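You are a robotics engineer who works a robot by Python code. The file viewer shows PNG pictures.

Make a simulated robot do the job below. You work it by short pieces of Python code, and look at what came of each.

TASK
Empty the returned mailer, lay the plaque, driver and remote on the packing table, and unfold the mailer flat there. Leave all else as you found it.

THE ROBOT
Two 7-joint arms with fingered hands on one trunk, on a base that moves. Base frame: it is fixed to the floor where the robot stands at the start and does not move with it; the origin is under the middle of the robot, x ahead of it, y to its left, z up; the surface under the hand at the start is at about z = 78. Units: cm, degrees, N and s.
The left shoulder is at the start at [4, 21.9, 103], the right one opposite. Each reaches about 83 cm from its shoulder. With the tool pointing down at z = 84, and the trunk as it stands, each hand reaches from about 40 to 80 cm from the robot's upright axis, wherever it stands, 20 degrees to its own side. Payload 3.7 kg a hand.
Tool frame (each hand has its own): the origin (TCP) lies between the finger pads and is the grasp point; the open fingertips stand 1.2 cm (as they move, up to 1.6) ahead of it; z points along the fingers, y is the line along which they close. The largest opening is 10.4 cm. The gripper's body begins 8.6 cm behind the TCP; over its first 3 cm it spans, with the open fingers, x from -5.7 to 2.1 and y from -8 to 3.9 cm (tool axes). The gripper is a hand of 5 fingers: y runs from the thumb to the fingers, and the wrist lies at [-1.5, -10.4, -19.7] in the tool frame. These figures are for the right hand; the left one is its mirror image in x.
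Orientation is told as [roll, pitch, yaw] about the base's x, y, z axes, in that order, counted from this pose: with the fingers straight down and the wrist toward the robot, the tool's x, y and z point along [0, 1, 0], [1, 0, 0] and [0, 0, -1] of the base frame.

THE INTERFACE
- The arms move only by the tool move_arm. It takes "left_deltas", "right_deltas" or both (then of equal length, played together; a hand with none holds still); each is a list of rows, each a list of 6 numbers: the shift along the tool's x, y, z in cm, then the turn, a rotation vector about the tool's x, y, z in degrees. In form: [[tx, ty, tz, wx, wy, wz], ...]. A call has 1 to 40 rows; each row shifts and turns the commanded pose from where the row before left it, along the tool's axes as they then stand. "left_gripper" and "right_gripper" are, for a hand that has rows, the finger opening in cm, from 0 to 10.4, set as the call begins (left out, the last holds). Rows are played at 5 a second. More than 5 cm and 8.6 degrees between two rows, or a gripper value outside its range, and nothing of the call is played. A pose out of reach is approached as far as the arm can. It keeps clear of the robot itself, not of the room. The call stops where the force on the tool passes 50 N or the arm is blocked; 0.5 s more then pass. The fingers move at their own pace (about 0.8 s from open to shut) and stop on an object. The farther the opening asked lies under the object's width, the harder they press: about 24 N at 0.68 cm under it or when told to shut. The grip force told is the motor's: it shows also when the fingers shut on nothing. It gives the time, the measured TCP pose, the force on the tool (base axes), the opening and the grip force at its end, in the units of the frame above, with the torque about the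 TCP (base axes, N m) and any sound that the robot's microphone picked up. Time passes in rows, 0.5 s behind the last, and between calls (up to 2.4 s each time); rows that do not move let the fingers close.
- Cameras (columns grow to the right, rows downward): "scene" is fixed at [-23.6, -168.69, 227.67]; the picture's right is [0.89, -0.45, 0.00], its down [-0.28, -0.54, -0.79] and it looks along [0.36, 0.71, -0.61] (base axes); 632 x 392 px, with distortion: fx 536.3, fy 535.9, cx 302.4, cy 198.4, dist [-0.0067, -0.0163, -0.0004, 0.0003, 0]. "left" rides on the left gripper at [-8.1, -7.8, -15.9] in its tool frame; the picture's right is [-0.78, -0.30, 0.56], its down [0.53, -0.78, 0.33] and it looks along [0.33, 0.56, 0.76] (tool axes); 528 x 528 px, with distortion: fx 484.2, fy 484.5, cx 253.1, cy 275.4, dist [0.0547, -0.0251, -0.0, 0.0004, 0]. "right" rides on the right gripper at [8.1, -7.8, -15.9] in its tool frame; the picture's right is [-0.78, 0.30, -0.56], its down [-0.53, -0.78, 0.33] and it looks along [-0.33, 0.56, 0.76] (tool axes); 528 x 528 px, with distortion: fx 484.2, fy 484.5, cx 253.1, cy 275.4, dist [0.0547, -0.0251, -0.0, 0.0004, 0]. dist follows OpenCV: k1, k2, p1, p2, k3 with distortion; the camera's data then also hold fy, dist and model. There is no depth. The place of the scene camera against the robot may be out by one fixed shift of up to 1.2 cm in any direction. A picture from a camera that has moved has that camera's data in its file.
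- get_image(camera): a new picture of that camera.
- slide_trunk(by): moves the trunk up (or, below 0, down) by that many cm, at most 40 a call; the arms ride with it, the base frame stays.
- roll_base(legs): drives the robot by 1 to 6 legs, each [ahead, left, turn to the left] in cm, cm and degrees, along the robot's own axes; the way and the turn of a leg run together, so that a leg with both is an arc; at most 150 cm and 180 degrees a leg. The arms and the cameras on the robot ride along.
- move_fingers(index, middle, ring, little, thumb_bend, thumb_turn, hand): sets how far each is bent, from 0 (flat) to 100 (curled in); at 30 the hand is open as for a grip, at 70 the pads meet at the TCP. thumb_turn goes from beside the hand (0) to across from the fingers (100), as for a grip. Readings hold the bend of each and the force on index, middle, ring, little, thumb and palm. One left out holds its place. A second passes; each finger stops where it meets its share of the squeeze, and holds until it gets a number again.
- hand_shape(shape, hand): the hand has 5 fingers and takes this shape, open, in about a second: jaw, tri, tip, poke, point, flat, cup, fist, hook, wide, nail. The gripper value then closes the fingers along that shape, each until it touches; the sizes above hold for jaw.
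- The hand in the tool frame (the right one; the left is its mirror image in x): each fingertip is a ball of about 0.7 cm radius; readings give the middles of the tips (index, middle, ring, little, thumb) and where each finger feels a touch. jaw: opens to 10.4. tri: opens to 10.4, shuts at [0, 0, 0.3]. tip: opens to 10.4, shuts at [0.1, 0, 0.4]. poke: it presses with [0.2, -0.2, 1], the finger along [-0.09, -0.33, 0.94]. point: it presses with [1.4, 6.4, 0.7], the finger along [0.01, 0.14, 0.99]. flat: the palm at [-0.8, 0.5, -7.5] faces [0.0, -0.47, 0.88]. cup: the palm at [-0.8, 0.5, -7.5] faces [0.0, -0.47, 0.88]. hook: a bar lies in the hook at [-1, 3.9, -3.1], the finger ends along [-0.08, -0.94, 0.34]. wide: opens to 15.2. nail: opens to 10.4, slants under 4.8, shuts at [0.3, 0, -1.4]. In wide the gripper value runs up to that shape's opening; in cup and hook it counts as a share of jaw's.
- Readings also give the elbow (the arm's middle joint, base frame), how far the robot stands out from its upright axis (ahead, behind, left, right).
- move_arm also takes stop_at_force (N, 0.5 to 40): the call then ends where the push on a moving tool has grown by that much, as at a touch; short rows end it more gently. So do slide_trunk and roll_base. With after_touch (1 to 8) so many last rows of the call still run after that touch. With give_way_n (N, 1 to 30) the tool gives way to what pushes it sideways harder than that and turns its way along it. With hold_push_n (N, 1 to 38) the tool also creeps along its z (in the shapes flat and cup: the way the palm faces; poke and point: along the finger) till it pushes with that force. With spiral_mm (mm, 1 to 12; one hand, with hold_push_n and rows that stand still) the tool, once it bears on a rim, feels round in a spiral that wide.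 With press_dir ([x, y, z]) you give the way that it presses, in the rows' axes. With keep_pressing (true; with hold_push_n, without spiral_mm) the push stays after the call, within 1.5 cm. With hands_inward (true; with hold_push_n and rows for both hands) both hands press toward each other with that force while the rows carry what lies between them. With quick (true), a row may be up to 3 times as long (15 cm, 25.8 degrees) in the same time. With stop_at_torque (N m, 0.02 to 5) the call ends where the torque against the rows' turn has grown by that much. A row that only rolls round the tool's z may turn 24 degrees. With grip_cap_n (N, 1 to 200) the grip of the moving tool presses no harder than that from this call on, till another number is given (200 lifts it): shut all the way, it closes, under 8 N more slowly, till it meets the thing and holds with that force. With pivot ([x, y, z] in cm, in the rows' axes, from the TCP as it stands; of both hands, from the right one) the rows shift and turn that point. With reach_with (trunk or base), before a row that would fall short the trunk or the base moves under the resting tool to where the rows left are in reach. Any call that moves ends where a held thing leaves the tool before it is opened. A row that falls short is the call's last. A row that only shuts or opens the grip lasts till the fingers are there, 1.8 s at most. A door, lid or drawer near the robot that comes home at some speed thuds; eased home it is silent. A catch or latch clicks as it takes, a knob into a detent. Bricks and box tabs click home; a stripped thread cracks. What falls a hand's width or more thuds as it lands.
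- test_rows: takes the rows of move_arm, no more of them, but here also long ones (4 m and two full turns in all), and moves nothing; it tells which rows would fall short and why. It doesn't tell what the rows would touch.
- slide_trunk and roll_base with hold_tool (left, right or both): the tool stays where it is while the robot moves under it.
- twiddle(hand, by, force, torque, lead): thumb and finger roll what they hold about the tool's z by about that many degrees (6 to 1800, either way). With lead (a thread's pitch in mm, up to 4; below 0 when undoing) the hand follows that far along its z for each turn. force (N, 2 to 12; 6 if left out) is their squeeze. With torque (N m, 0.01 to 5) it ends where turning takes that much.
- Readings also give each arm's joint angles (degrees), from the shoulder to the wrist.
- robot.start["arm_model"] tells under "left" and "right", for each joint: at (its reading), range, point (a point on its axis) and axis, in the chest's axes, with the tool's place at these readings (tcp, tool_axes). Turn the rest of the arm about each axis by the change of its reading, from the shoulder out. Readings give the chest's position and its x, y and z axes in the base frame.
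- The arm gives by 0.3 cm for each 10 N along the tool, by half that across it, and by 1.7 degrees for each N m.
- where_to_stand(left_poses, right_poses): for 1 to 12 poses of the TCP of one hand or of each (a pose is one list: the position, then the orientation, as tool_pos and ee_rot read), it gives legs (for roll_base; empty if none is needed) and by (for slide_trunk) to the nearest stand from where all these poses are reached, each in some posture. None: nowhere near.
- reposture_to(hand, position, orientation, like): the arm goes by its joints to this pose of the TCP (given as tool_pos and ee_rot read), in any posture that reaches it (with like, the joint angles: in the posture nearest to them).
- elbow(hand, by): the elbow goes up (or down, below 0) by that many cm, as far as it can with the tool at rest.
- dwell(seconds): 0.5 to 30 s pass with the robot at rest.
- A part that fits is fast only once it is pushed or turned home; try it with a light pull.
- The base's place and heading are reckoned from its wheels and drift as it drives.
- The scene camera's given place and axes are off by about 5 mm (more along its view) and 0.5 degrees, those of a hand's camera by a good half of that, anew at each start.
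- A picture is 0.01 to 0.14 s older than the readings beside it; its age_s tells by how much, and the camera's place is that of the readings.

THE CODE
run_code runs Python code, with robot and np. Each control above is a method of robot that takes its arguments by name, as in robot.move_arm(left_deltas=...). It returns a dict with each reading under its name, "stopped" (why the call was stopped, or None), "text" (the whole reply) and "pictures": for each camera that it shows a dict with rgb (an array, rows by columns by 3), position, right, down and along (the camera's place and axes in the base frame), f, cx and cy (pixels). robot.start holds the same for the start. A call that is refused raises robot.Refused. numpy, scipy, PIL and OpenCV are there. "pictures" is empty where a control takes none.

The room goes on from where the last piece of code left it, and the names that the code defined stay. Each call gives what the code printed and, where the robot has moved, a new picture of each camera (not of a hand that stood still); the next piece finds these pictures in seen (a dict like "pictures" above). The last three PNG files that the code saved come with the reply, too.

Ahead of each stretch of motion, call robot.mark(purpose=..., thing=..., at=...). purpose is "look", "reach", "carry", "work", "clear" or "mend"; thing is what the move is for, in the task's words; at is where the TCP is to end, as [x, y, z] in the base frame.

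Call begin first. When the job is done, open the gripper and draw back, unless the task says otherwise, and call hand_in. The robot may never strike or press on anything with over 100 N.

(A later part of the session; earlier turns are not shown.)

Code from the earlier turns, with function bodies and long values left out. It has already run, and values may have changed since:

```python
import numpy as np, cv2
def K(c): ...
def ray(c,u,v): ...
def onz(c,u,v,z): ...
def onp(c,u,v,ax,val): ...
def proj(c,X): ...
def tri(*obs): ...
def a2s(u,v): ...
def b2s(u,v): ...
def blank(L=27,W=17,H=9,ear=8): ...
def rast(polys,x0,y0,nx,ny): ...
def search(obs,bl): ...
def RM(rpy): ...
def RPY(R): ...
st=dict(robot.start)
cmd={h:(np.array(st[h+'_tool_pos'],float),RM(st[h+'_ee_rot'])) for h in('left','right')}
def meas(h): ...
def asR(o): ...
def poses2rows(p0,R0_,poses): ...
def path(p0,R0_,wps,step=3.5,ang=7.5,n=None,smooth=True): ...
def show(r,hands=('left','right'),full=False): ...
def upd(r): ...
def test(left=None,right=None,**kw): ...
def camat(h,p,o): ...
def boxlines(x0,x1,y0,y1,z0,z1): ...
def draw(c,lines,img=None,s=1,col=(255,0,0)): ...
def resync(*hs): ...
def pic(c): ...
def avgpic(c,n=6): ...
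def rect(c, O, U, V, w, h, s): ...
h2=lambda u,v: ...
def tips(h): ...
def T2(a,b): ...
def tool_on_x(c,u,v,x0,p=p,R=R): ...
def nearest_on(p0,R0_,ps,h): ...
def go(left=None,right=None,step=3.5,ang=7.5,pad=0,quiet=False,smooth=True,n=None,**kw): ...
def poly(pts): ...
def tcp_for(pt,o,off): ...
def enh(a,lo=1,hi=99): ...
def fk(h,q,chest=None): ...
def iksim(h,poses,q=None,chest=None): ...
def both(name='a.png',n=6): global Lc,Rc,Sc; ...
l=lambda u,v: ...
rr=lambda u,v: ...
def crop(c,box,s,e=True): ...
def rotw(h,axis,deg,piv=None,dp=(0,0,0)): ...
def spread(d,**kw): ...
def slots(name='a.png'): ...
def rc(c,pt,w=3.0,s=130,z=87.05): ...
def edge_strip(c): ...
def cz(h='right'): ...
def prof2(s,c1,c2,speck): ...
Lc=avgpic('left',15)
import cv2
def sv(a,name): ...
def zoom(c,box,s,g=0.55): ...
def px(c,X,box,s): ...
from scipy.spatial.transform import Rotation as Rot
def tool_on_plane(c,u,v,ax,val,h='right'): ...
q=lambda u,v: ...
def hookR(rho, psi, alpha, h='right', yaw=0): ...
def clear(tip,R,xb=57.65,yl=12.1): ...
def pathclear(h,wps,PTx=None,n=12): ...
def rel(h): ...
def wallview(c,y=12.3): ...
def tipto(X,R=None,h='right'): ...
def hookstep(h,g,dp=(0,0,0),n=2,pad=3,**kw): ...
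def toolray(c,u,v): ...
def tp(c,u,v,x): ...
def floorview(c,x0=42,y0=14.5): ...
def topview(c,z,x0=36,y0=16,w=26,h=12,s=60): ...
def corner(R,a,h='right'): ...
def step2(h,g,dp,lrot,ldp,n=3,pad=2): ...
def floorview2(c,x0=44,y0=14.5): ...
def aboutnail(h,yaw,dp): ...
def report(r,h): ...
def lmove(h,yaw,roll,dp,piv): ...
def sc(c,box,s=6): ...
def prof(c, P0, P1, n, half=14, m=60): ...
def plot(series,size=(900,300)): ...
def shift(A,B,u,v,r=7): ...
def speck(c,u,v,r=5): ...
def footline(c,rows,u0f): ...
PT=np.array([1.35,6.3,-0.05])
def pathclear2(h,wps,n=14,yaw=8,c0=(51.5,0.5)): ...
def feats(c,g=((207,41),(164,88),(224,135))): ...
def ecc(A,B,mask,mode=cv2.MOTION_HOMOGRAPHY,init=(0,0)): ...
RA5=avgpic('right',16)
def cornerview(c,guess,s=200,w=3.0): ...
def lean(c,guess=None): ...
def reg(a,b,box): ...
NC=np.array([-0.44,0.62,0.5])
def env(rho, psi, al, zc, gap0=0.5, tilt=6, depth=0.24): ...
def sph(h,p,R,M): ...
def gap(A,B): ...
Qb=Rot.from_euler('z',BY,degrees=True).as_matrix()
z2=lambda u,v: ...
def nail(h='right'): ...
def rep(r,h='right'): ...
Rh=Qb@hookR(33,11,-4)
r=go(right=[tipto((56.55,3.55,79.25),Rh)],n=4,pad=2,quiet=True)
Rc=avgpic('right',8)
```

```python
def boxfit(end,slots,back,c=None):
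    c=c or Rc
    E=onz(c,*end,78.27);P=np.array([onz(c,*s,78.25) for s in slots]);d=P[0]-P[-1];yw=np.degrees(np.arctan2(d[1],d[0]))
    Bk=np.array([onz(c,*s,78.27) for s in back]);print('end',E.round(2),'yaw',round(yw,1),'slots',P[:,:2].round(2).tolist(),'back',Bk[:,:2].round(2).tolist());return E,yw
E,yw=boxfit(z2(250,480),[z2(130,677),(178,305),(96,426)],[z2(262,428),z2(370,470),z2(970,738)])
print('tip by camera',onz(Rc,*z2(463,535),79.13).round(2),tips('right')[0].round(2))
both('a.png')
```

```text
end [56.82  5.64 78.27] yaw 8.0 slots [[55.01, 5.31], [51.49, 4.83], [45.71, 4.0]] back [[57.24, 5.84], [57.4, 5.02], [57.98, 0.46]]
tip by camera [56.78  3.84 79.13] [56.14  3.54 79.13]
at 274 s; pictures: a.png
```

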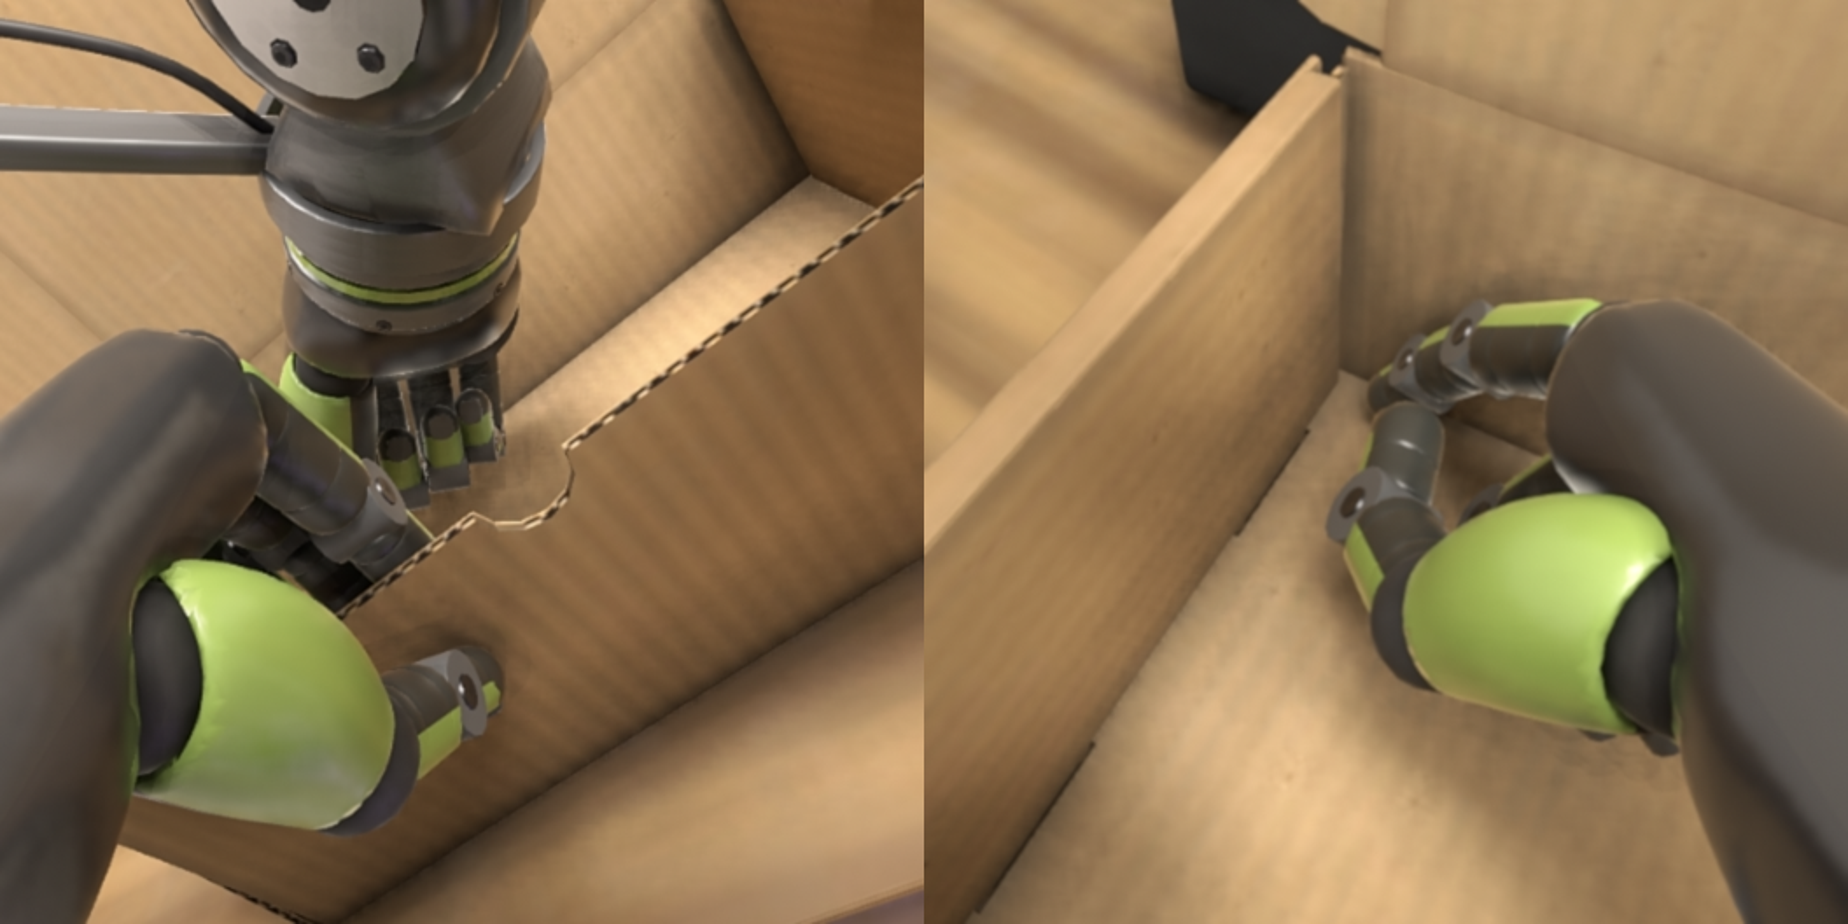

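```python
BY=6.5;Qb=Rot.from_euler('z',BY,degrees=True).as_matrix();Rh=Qb@hookR(33,11,-4)
r=go(left=[(cmd['left'][0]+[0,0,-0.9],None)],right=[tipto((56.0,3.7,79.3),Rh),tipto((55.9,4.45,79.3),Rh)],n=4,pad=2,quiet=True,smooth=False);rep(r)
Rc=avgpic('right',8);sv(zoom(Rc,(200,150,340,290),7,0.7),'b.png')
```

```text
t 275.6 None F [0.72, -0.32, 0.42] other [-1.2, 0.08, 19.96] tip [55.96  4.54 79.72] nail [56.29  5.36 79.49] [1.48, 6.68, -0.2] 25.0 [32.4, 4.2, 22.0]
  finger 0 F 1.8 at [56.11  5.28 79.46] rel tool [0.41 0.43 0.53] rel base [ 0.15  0.74 -0.26] |r| 0.8
  other [40.23, -5.82, 84.01] [-0.4, -23.0, 1.9] [13.6, 8.1, 3.0, 2.0, 26.3, 0.0]
at 276 s; pictures: scene, right, b.png
```

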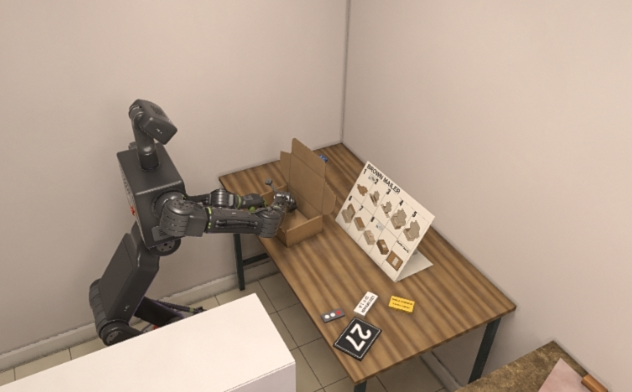

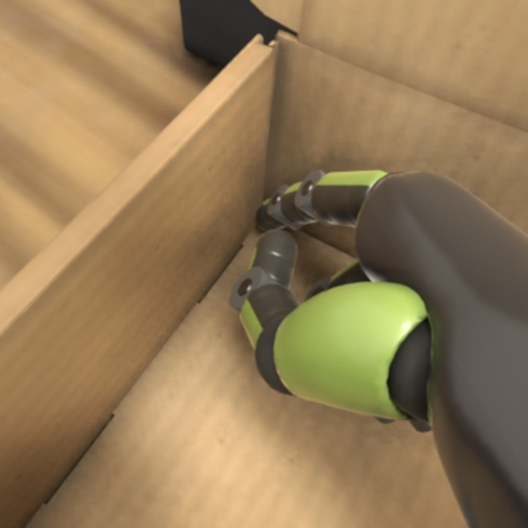

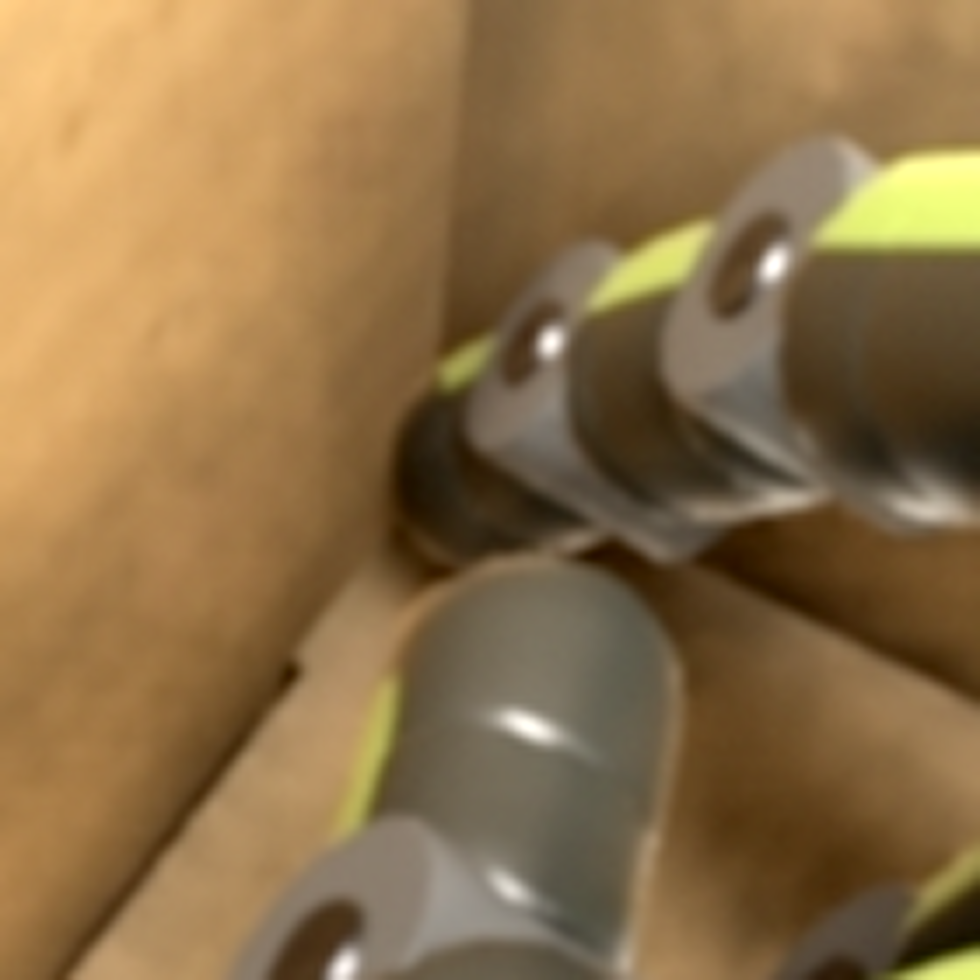

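```python
r=go(right=[tipto((56.2,4.6,79.1),Rh),tipto((56.1,4.85,79.05),Rh)],n=3,pad=2,quiet=True,smooth=False);rep(r)
Rc=avgpic('right',8);sv(zoom(Rc,(200,150,340,290),7,0.7),'b.png')
```

```text
t 277.1 None F [2.68, -2.38, 1.58] other [-0.55, 1.17, 20.46] tip [56.03  4.53 79.33] nail [56.36  5.35 79.1 ] [1.35, 6.25, -0.03] 29.0 [32.4, 4.2, 21.5]
  finger 0 F 5.3 at [56.14  5.16 79.18] rel tool [0.39 0.34 0.4 ] rel base [ 0.11  0.63 -0.15] |r| 0.65
  other [40.28, -5.82, 84.0] [-0.4, -23.0, 1.9] [13.7, 7.9, 3.2, 2.4, 26.4, 0.1]
at 277 s; pictures: scene, right, b.png
```

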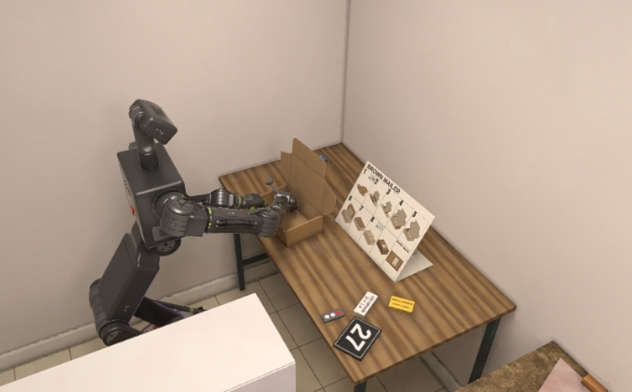

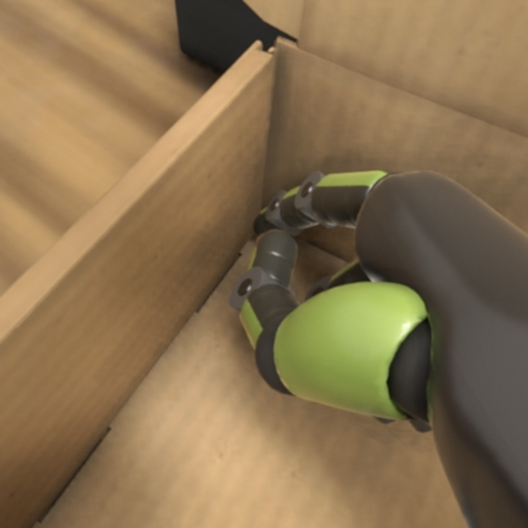

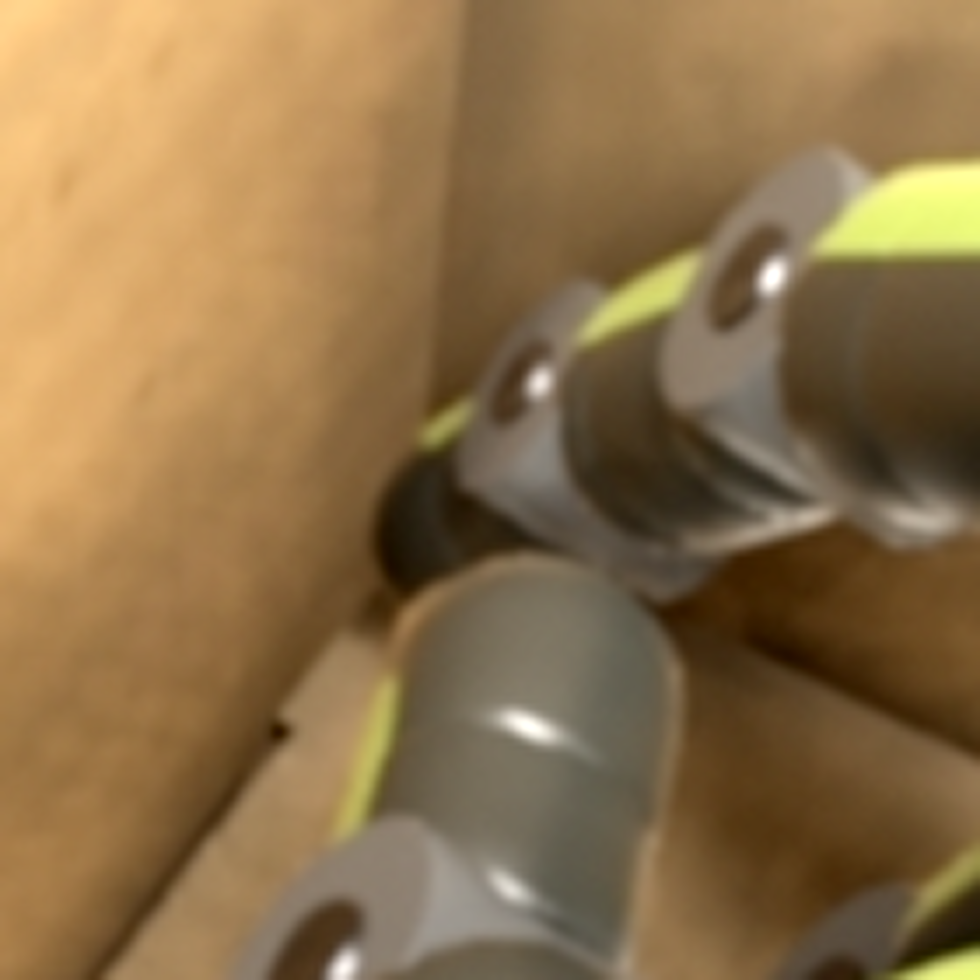

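```python
def sq(dr,dl,g=0,n=3,pad=2,h='right'):
    o='left' if h=='right' else 'right';p0,R0_=cmd[h];sx=1 if h=='right' else -1
    piv=p0+R0_@np.array([1.3*sx,4.6,-6])
    dr=Qb@np.array(dr,float);dl=Qb@np.array(dl,float)
    w=rotw(h,R0_[:,0],g,piv,dr) if g else (p0+dr,R0_)
    r=go(**{h:[w],o:[(cmd[o][0]+dl,cmd[o][1])]},n=n,pad=pad,quiet=True);rep(r,h)
    print('  in box frame',(Qb.T@np.array(r.get(h+'_mean force') or r[h+'_force'])).round(1));return r
robot.mark(purpose='work',thing="pull the mailer's left inner wall out of its slots",at=[49.5,0.0,78.8])
r=sq((-0.6,-0.15,0),(0.45,0.15,0))
```

```text
t 278.6 None F [7.34, 1.91, -1.89] other [-8.26, -1.98, 20.92] tip [56.08  4.62 79.44] nail [56.41  5.44 79.21] [1.43, 6.71, -0.23] 25.0 [32.3, 4.4, 21.6]
  finger 0 F 8.9 at [56.37  5.48 79.19] rel tool [0.48 0.61 0.54] rel base [ 0.3   0.86 -0.25] |r| 0.95
  other [40.49, -5.71, 83.93] [-0.6, -22.8, 2.1] [13.3, 6.9, 2.6, 1.4, 30.9, 0.0]
  in box frame [ 7.5  1.1 -1.9]
at 279 s; pictures: scene, right
```

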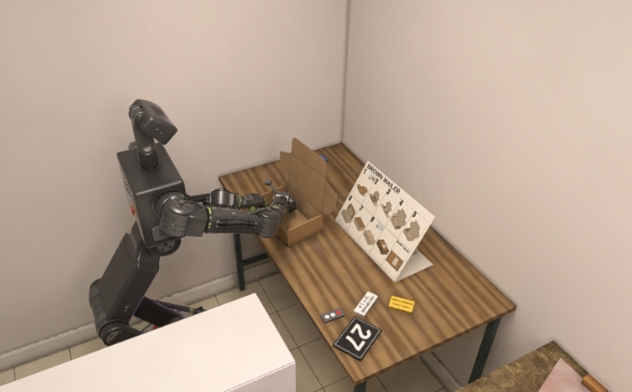

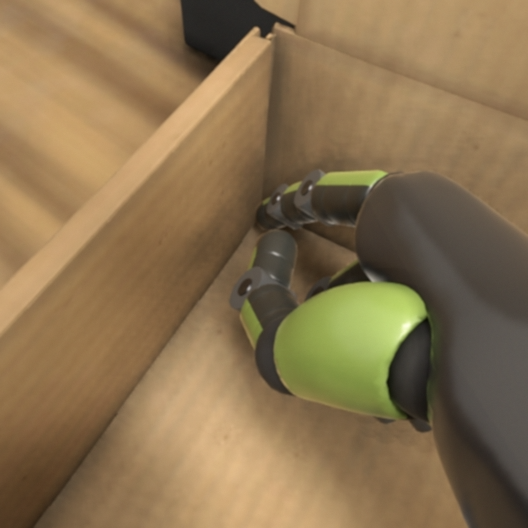

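```python
Rq10=avgpic('right',10)
r=sq((-0.1,-0.3,0.05),(0.5,0.25,0),g=4)
Rq11=avgpic('right',10)
sv(np.hstack([zoom(c,(130,170,300,370),5,0.7) for c in(Rq10,Rq11)]),'b.png')
```

```text
t 280.1 None F [13.84, 7.88, -1.46] other [-10.11, -4.16, 21.57] tip [55.98  4.63 79.67] nail [56.27  5.46 79.41] [1.47, 6.94, -0.26] 24.0 [32.8, 7.4, 23.7]
  finger 0 F 16.0 at [56.2   5.44 79.5 ] rel tool [0.5  0.54 0.44] rel base [ 0.21  0.81 -0.17] |r| 0.86
  other [40.9, -5.68, 83.93] [-0.7, -22.7, 1.8] [14.7, 6.2, 2.3, 1.8, 35.7, 0.0]
  in box frame [14.6  6.3 -1.5]
at 280 s; pictures: scene, right, left, b.png
```

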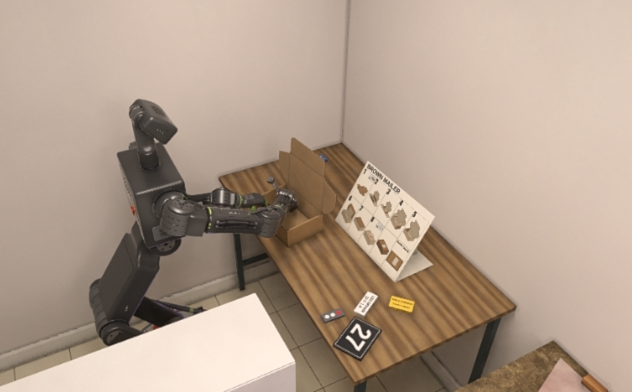

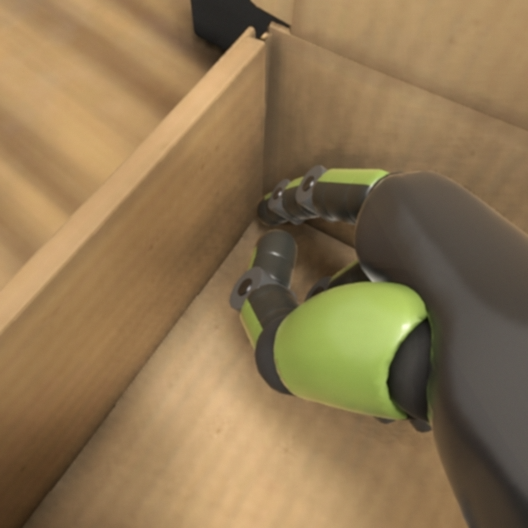

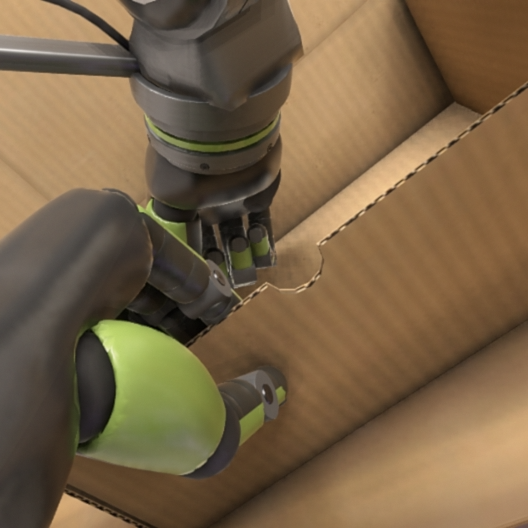

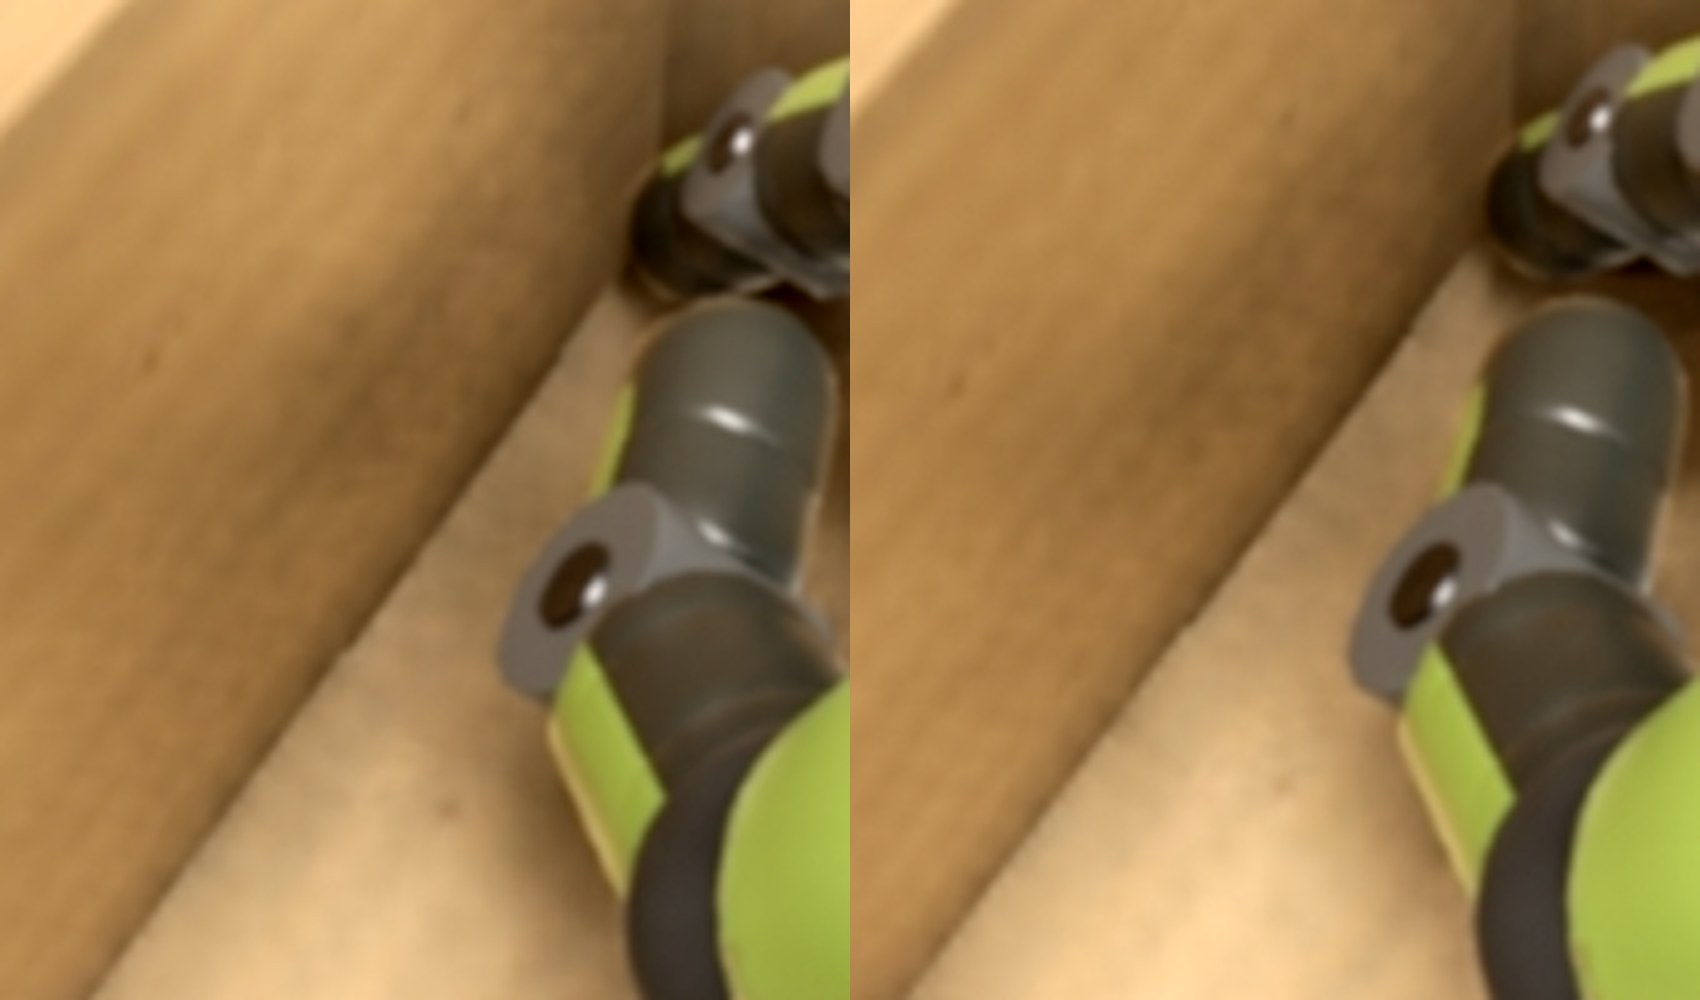

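```python
r=sq((-0.45,-0.25,-0.08),(0.55,0.25,0),g=1)
```

```text
t 281.6 None F [-1.54, -0.45, 3.67] other [-5.68, -3.74, 18.63] tip [53.4   3.53 79.11] nail [53.67  4.36 78.85] [1.27, 5.48, 0.14] 34.0 [32.7, 7.6, 24.8]
  finger 0 F 2.6 at [53.89  3.82 78.14] rel tool [-0.43  0.69  0.77] rel base [ 0.49  0.29 -0.96] |r| 1.12
  other [41.37, -5.28, 83.86] [-0.6, -22.8, 1.9] [15.5, 6.5, 2.1, 0.8, 31.3, 0.0]
  in box frame [-1.6 -0.3  3.7]
at 282 s; pictures: scene, right, left
```

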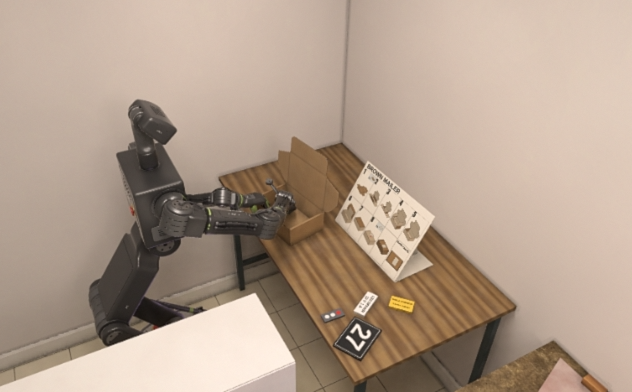

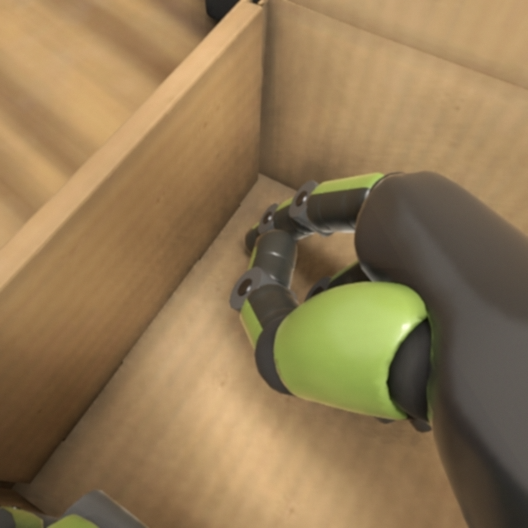

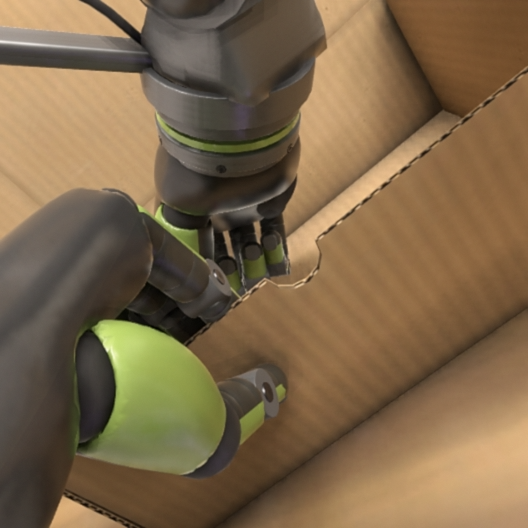

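```python
Rc=avgpic('right',24)
sv(np.hstack([zoom(Rq11,(225,5,305,85),11,0.9),zoom(Rc,(0,200,80,280),11,0.9)]),'a.png')
sv(np.hstack([zoom(RA5,(380,0,528,148),6,0.9),cv2.resize(zoom(Rc,(0,400,128,528),7,0.7),(888,888))]),'b.png')
```

```text
at 282 s; pictures: a.png, b.png
```

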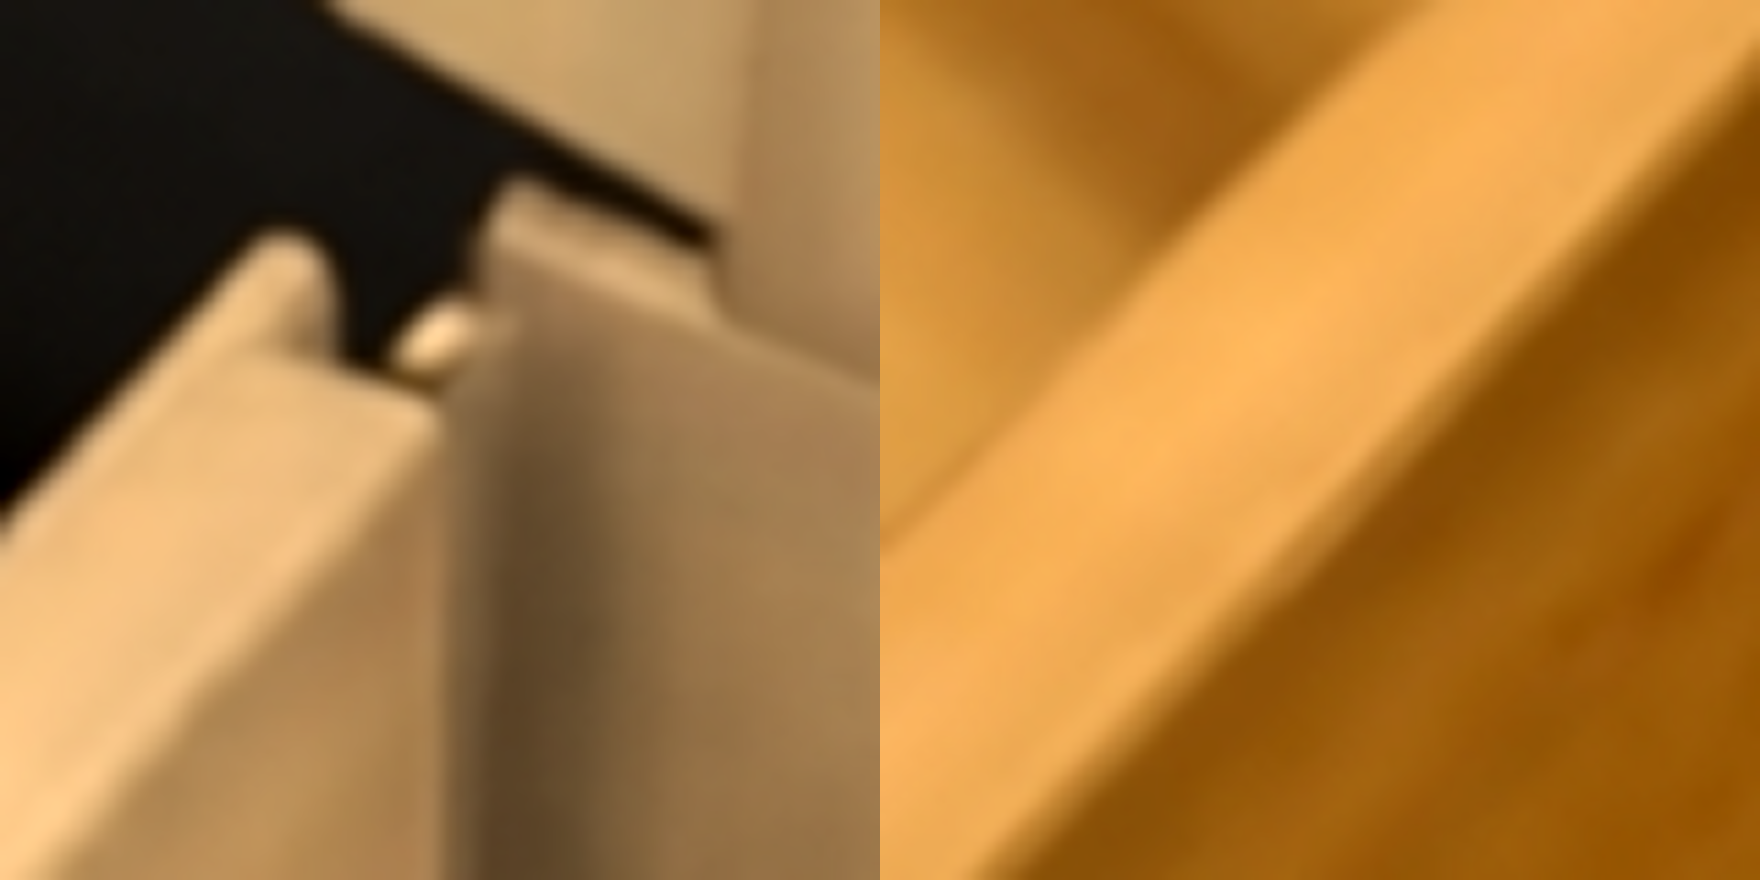

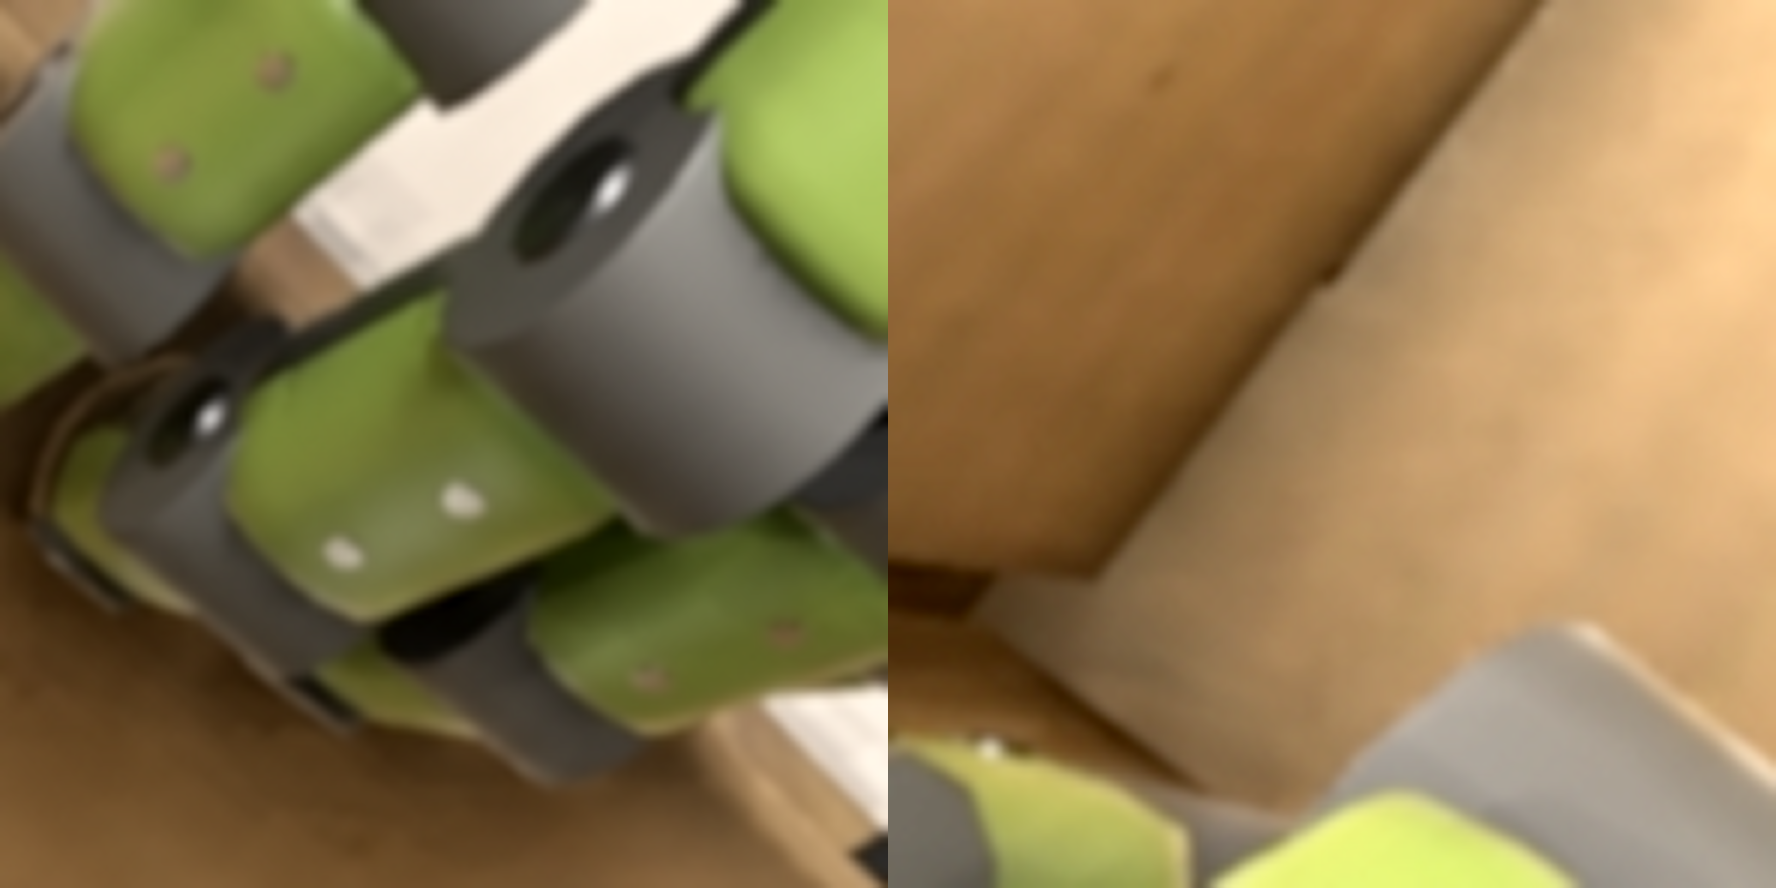

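```python
both('a.png',8)
P=[onz(Rc,u,v,78.25) for u,v in((259,174),(226,228),(188,275),(63,440),(30,482))];d=P[1]-P[-2];print(np.round(P,2),np.degrees(np.arctan2(d[1],d[0])))
P=[onz(Lc,u,v,77.95) for u,v in((222,524),(526,309))];d=P[0]-P[1];print(np.round(P,2),np.degrees(np.arctan2(-d[0],d[1])))
print(cmd['left'][0],meas('left')[0],cmd['right'][0],meas('right')[0]);rel('left')
```

```text
[[56.87  6.65 78.25]
 [53.36  5.64 78.25]
 [50.36  5.17 78.25]
 [42.16  3.58 78.25]
 [40.46  3.28 78.25]] 10.44090152000775
[[ 39.5    1.67  77.95]
 [ 42.89 -14.71  77.95]] 11.707891846223426
[41.52 -4.98 82.6 ] [41.37 -5.28 83.86] [49.24  0.2  79.09] [48.88  0.18 79.27]
  finger 0 F 15.5 at [41.7  -5.65 83.79] rel tool [ 0.07 -0.28 -0.19] rel base [-0.33  0.06  0.07] |r| 0.35
  finger 1 F 6.5 at [41.42 -4.14 83.69] rel tool [-0.03 -0.38 -0.15] rel base [-0.41 -0.04 -0.01] |r| 0.41
  finger 2 F 2.1 at [40.99 -2.67 84.03] rel tool [ 0.05 -0.61 -0.31] rel base [-0.68  0.03  0.05] |r| 0.69
  finger 3 F 0.8 at [40.74 -1.1  85.13] rel tool [-0.14 -0.52 -0.15] rel base [-0.53 -0.16 -0.06] |r| 0.56
  finger 4 F 31.3 at [41.26 -5.46 83.67] rel tool [-0.08  0.44  0.07] rel base [ 0.43 -0.07  0.11] |r| 0.45
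at 282 s; pictures: a.png
```

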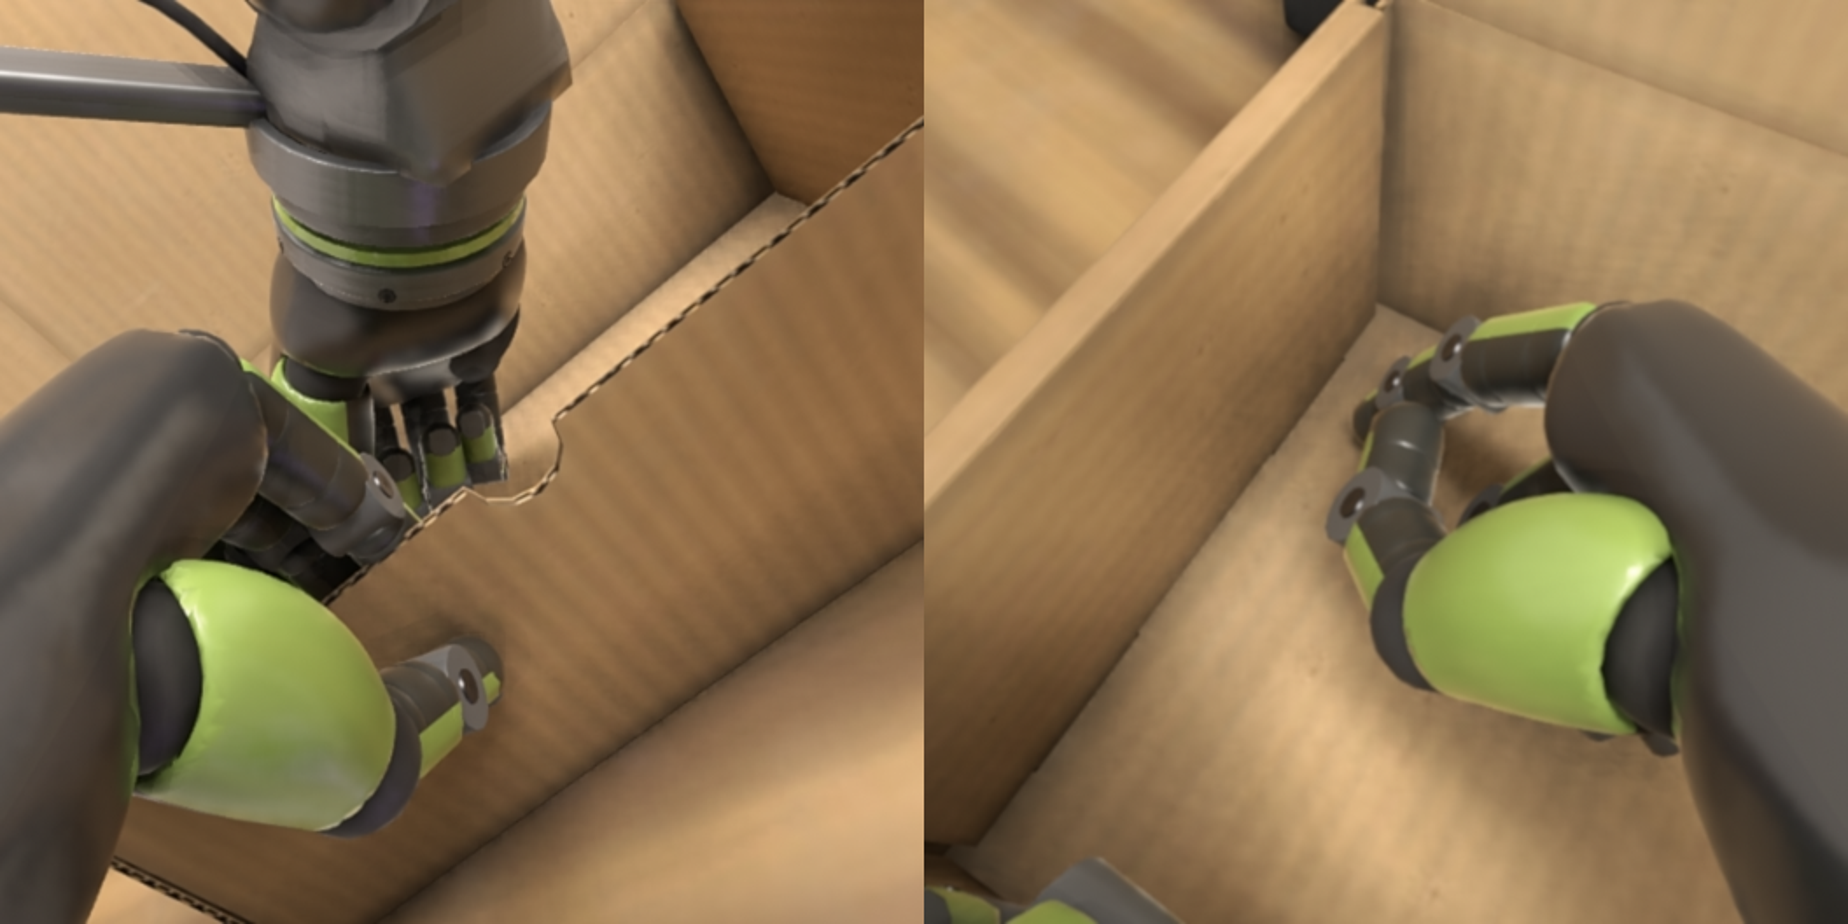

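```python
BY=10.5;Qb=Rot.from_euler('z',BY,degrees=True).as_matrix()
robot.mark(purpose='work',thing='front wall of the mailer',at=[39.8,-5.5,84.0])
r=go(left=[((41.25,-5.3,83.9),(0,-22,BY))],right=[(cmd['right'][0]+[0,0,-0.9],None)],n=3,pad=2,left_gripper=2.0,quiet=True);rep(r,'left')
if not r['stopped']:
    r=go(left=[(cmd['left'][0]+Qb@[-1.45,0,0],None)],n=5,pad=4,quiet=True);rep(r,'left');print(r['left_force'],r['left_finger forces'],tips('left').round(2))
both('a.png')
```

```text
t 283.1 None F [-0.1, -0.02, -0.33] other [-2.6, -3.2, 9.9] tip [43.03 -5.34 84.52] nail [43.86 -5.64 84.29] [-0.64, 1.71, 0.33] 62.0 [0.0, -22.2, 10.3]
  other [49.22, 0.17, 78.84] [33.1, 6.8, 25.0] [9.2, 0.0, 0.0, 0.0, 0.0, 0.1]
t 285.4 None F [3.61, 0.15, -0.18] other [-0.78, -1.09, 10.42] tip [41.87 -5.66 84.46] nail [42.7  -5.96 84.23] [-0.64, 1.71, 0.33] 63.0 [-0.1, -22.1, 10.1]
  finger 0 F 0.8 at [41.25 -5.73 84.37] rel tool [ 0.04 -0.61 -0.15] rel base [-0.62 -0.07 -0.09] |r| 0.63
  finger 1 F 0.4 at [41.04 -4.19 84.33] rel tool [-0.14 -0.58 -0.19] rel base [-0.58 -0.24 -0.04] |r| 0.63
  finger 2 F 0.8 at [40.72 -2.52 84.66] rel tool [-0.13 -0.48 -0.08] rel base [-0.44 -0.21 -0.11] |r| 0.5
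  finger 3 F 2.5 at [40.26 -1.05 86.02] rel tool [-0.1  -0.45 -0.2 ] rel base [-0.47 -0.18  0.02] |r| 0.5
  other [49.37, 0.33, 78.8] [33.0, 6.6, 25.0] [10.7, 0.0, 0.0, 0.0, 0.0, 0.0]
[3.6, 0.3, 0.8] [0.8, 0.4, 0.8, 2.5, 0.1, 0.1] [[41.87 -5.66 84.46]
 [41.61 -3.95 84.38]
 [41.16 -2.31 84.76]
 [40.72 -0.87 86.  ]
 [38.52 -5.62 83.11]]
at 285 s; pictures: scene, right, left, a.png
```

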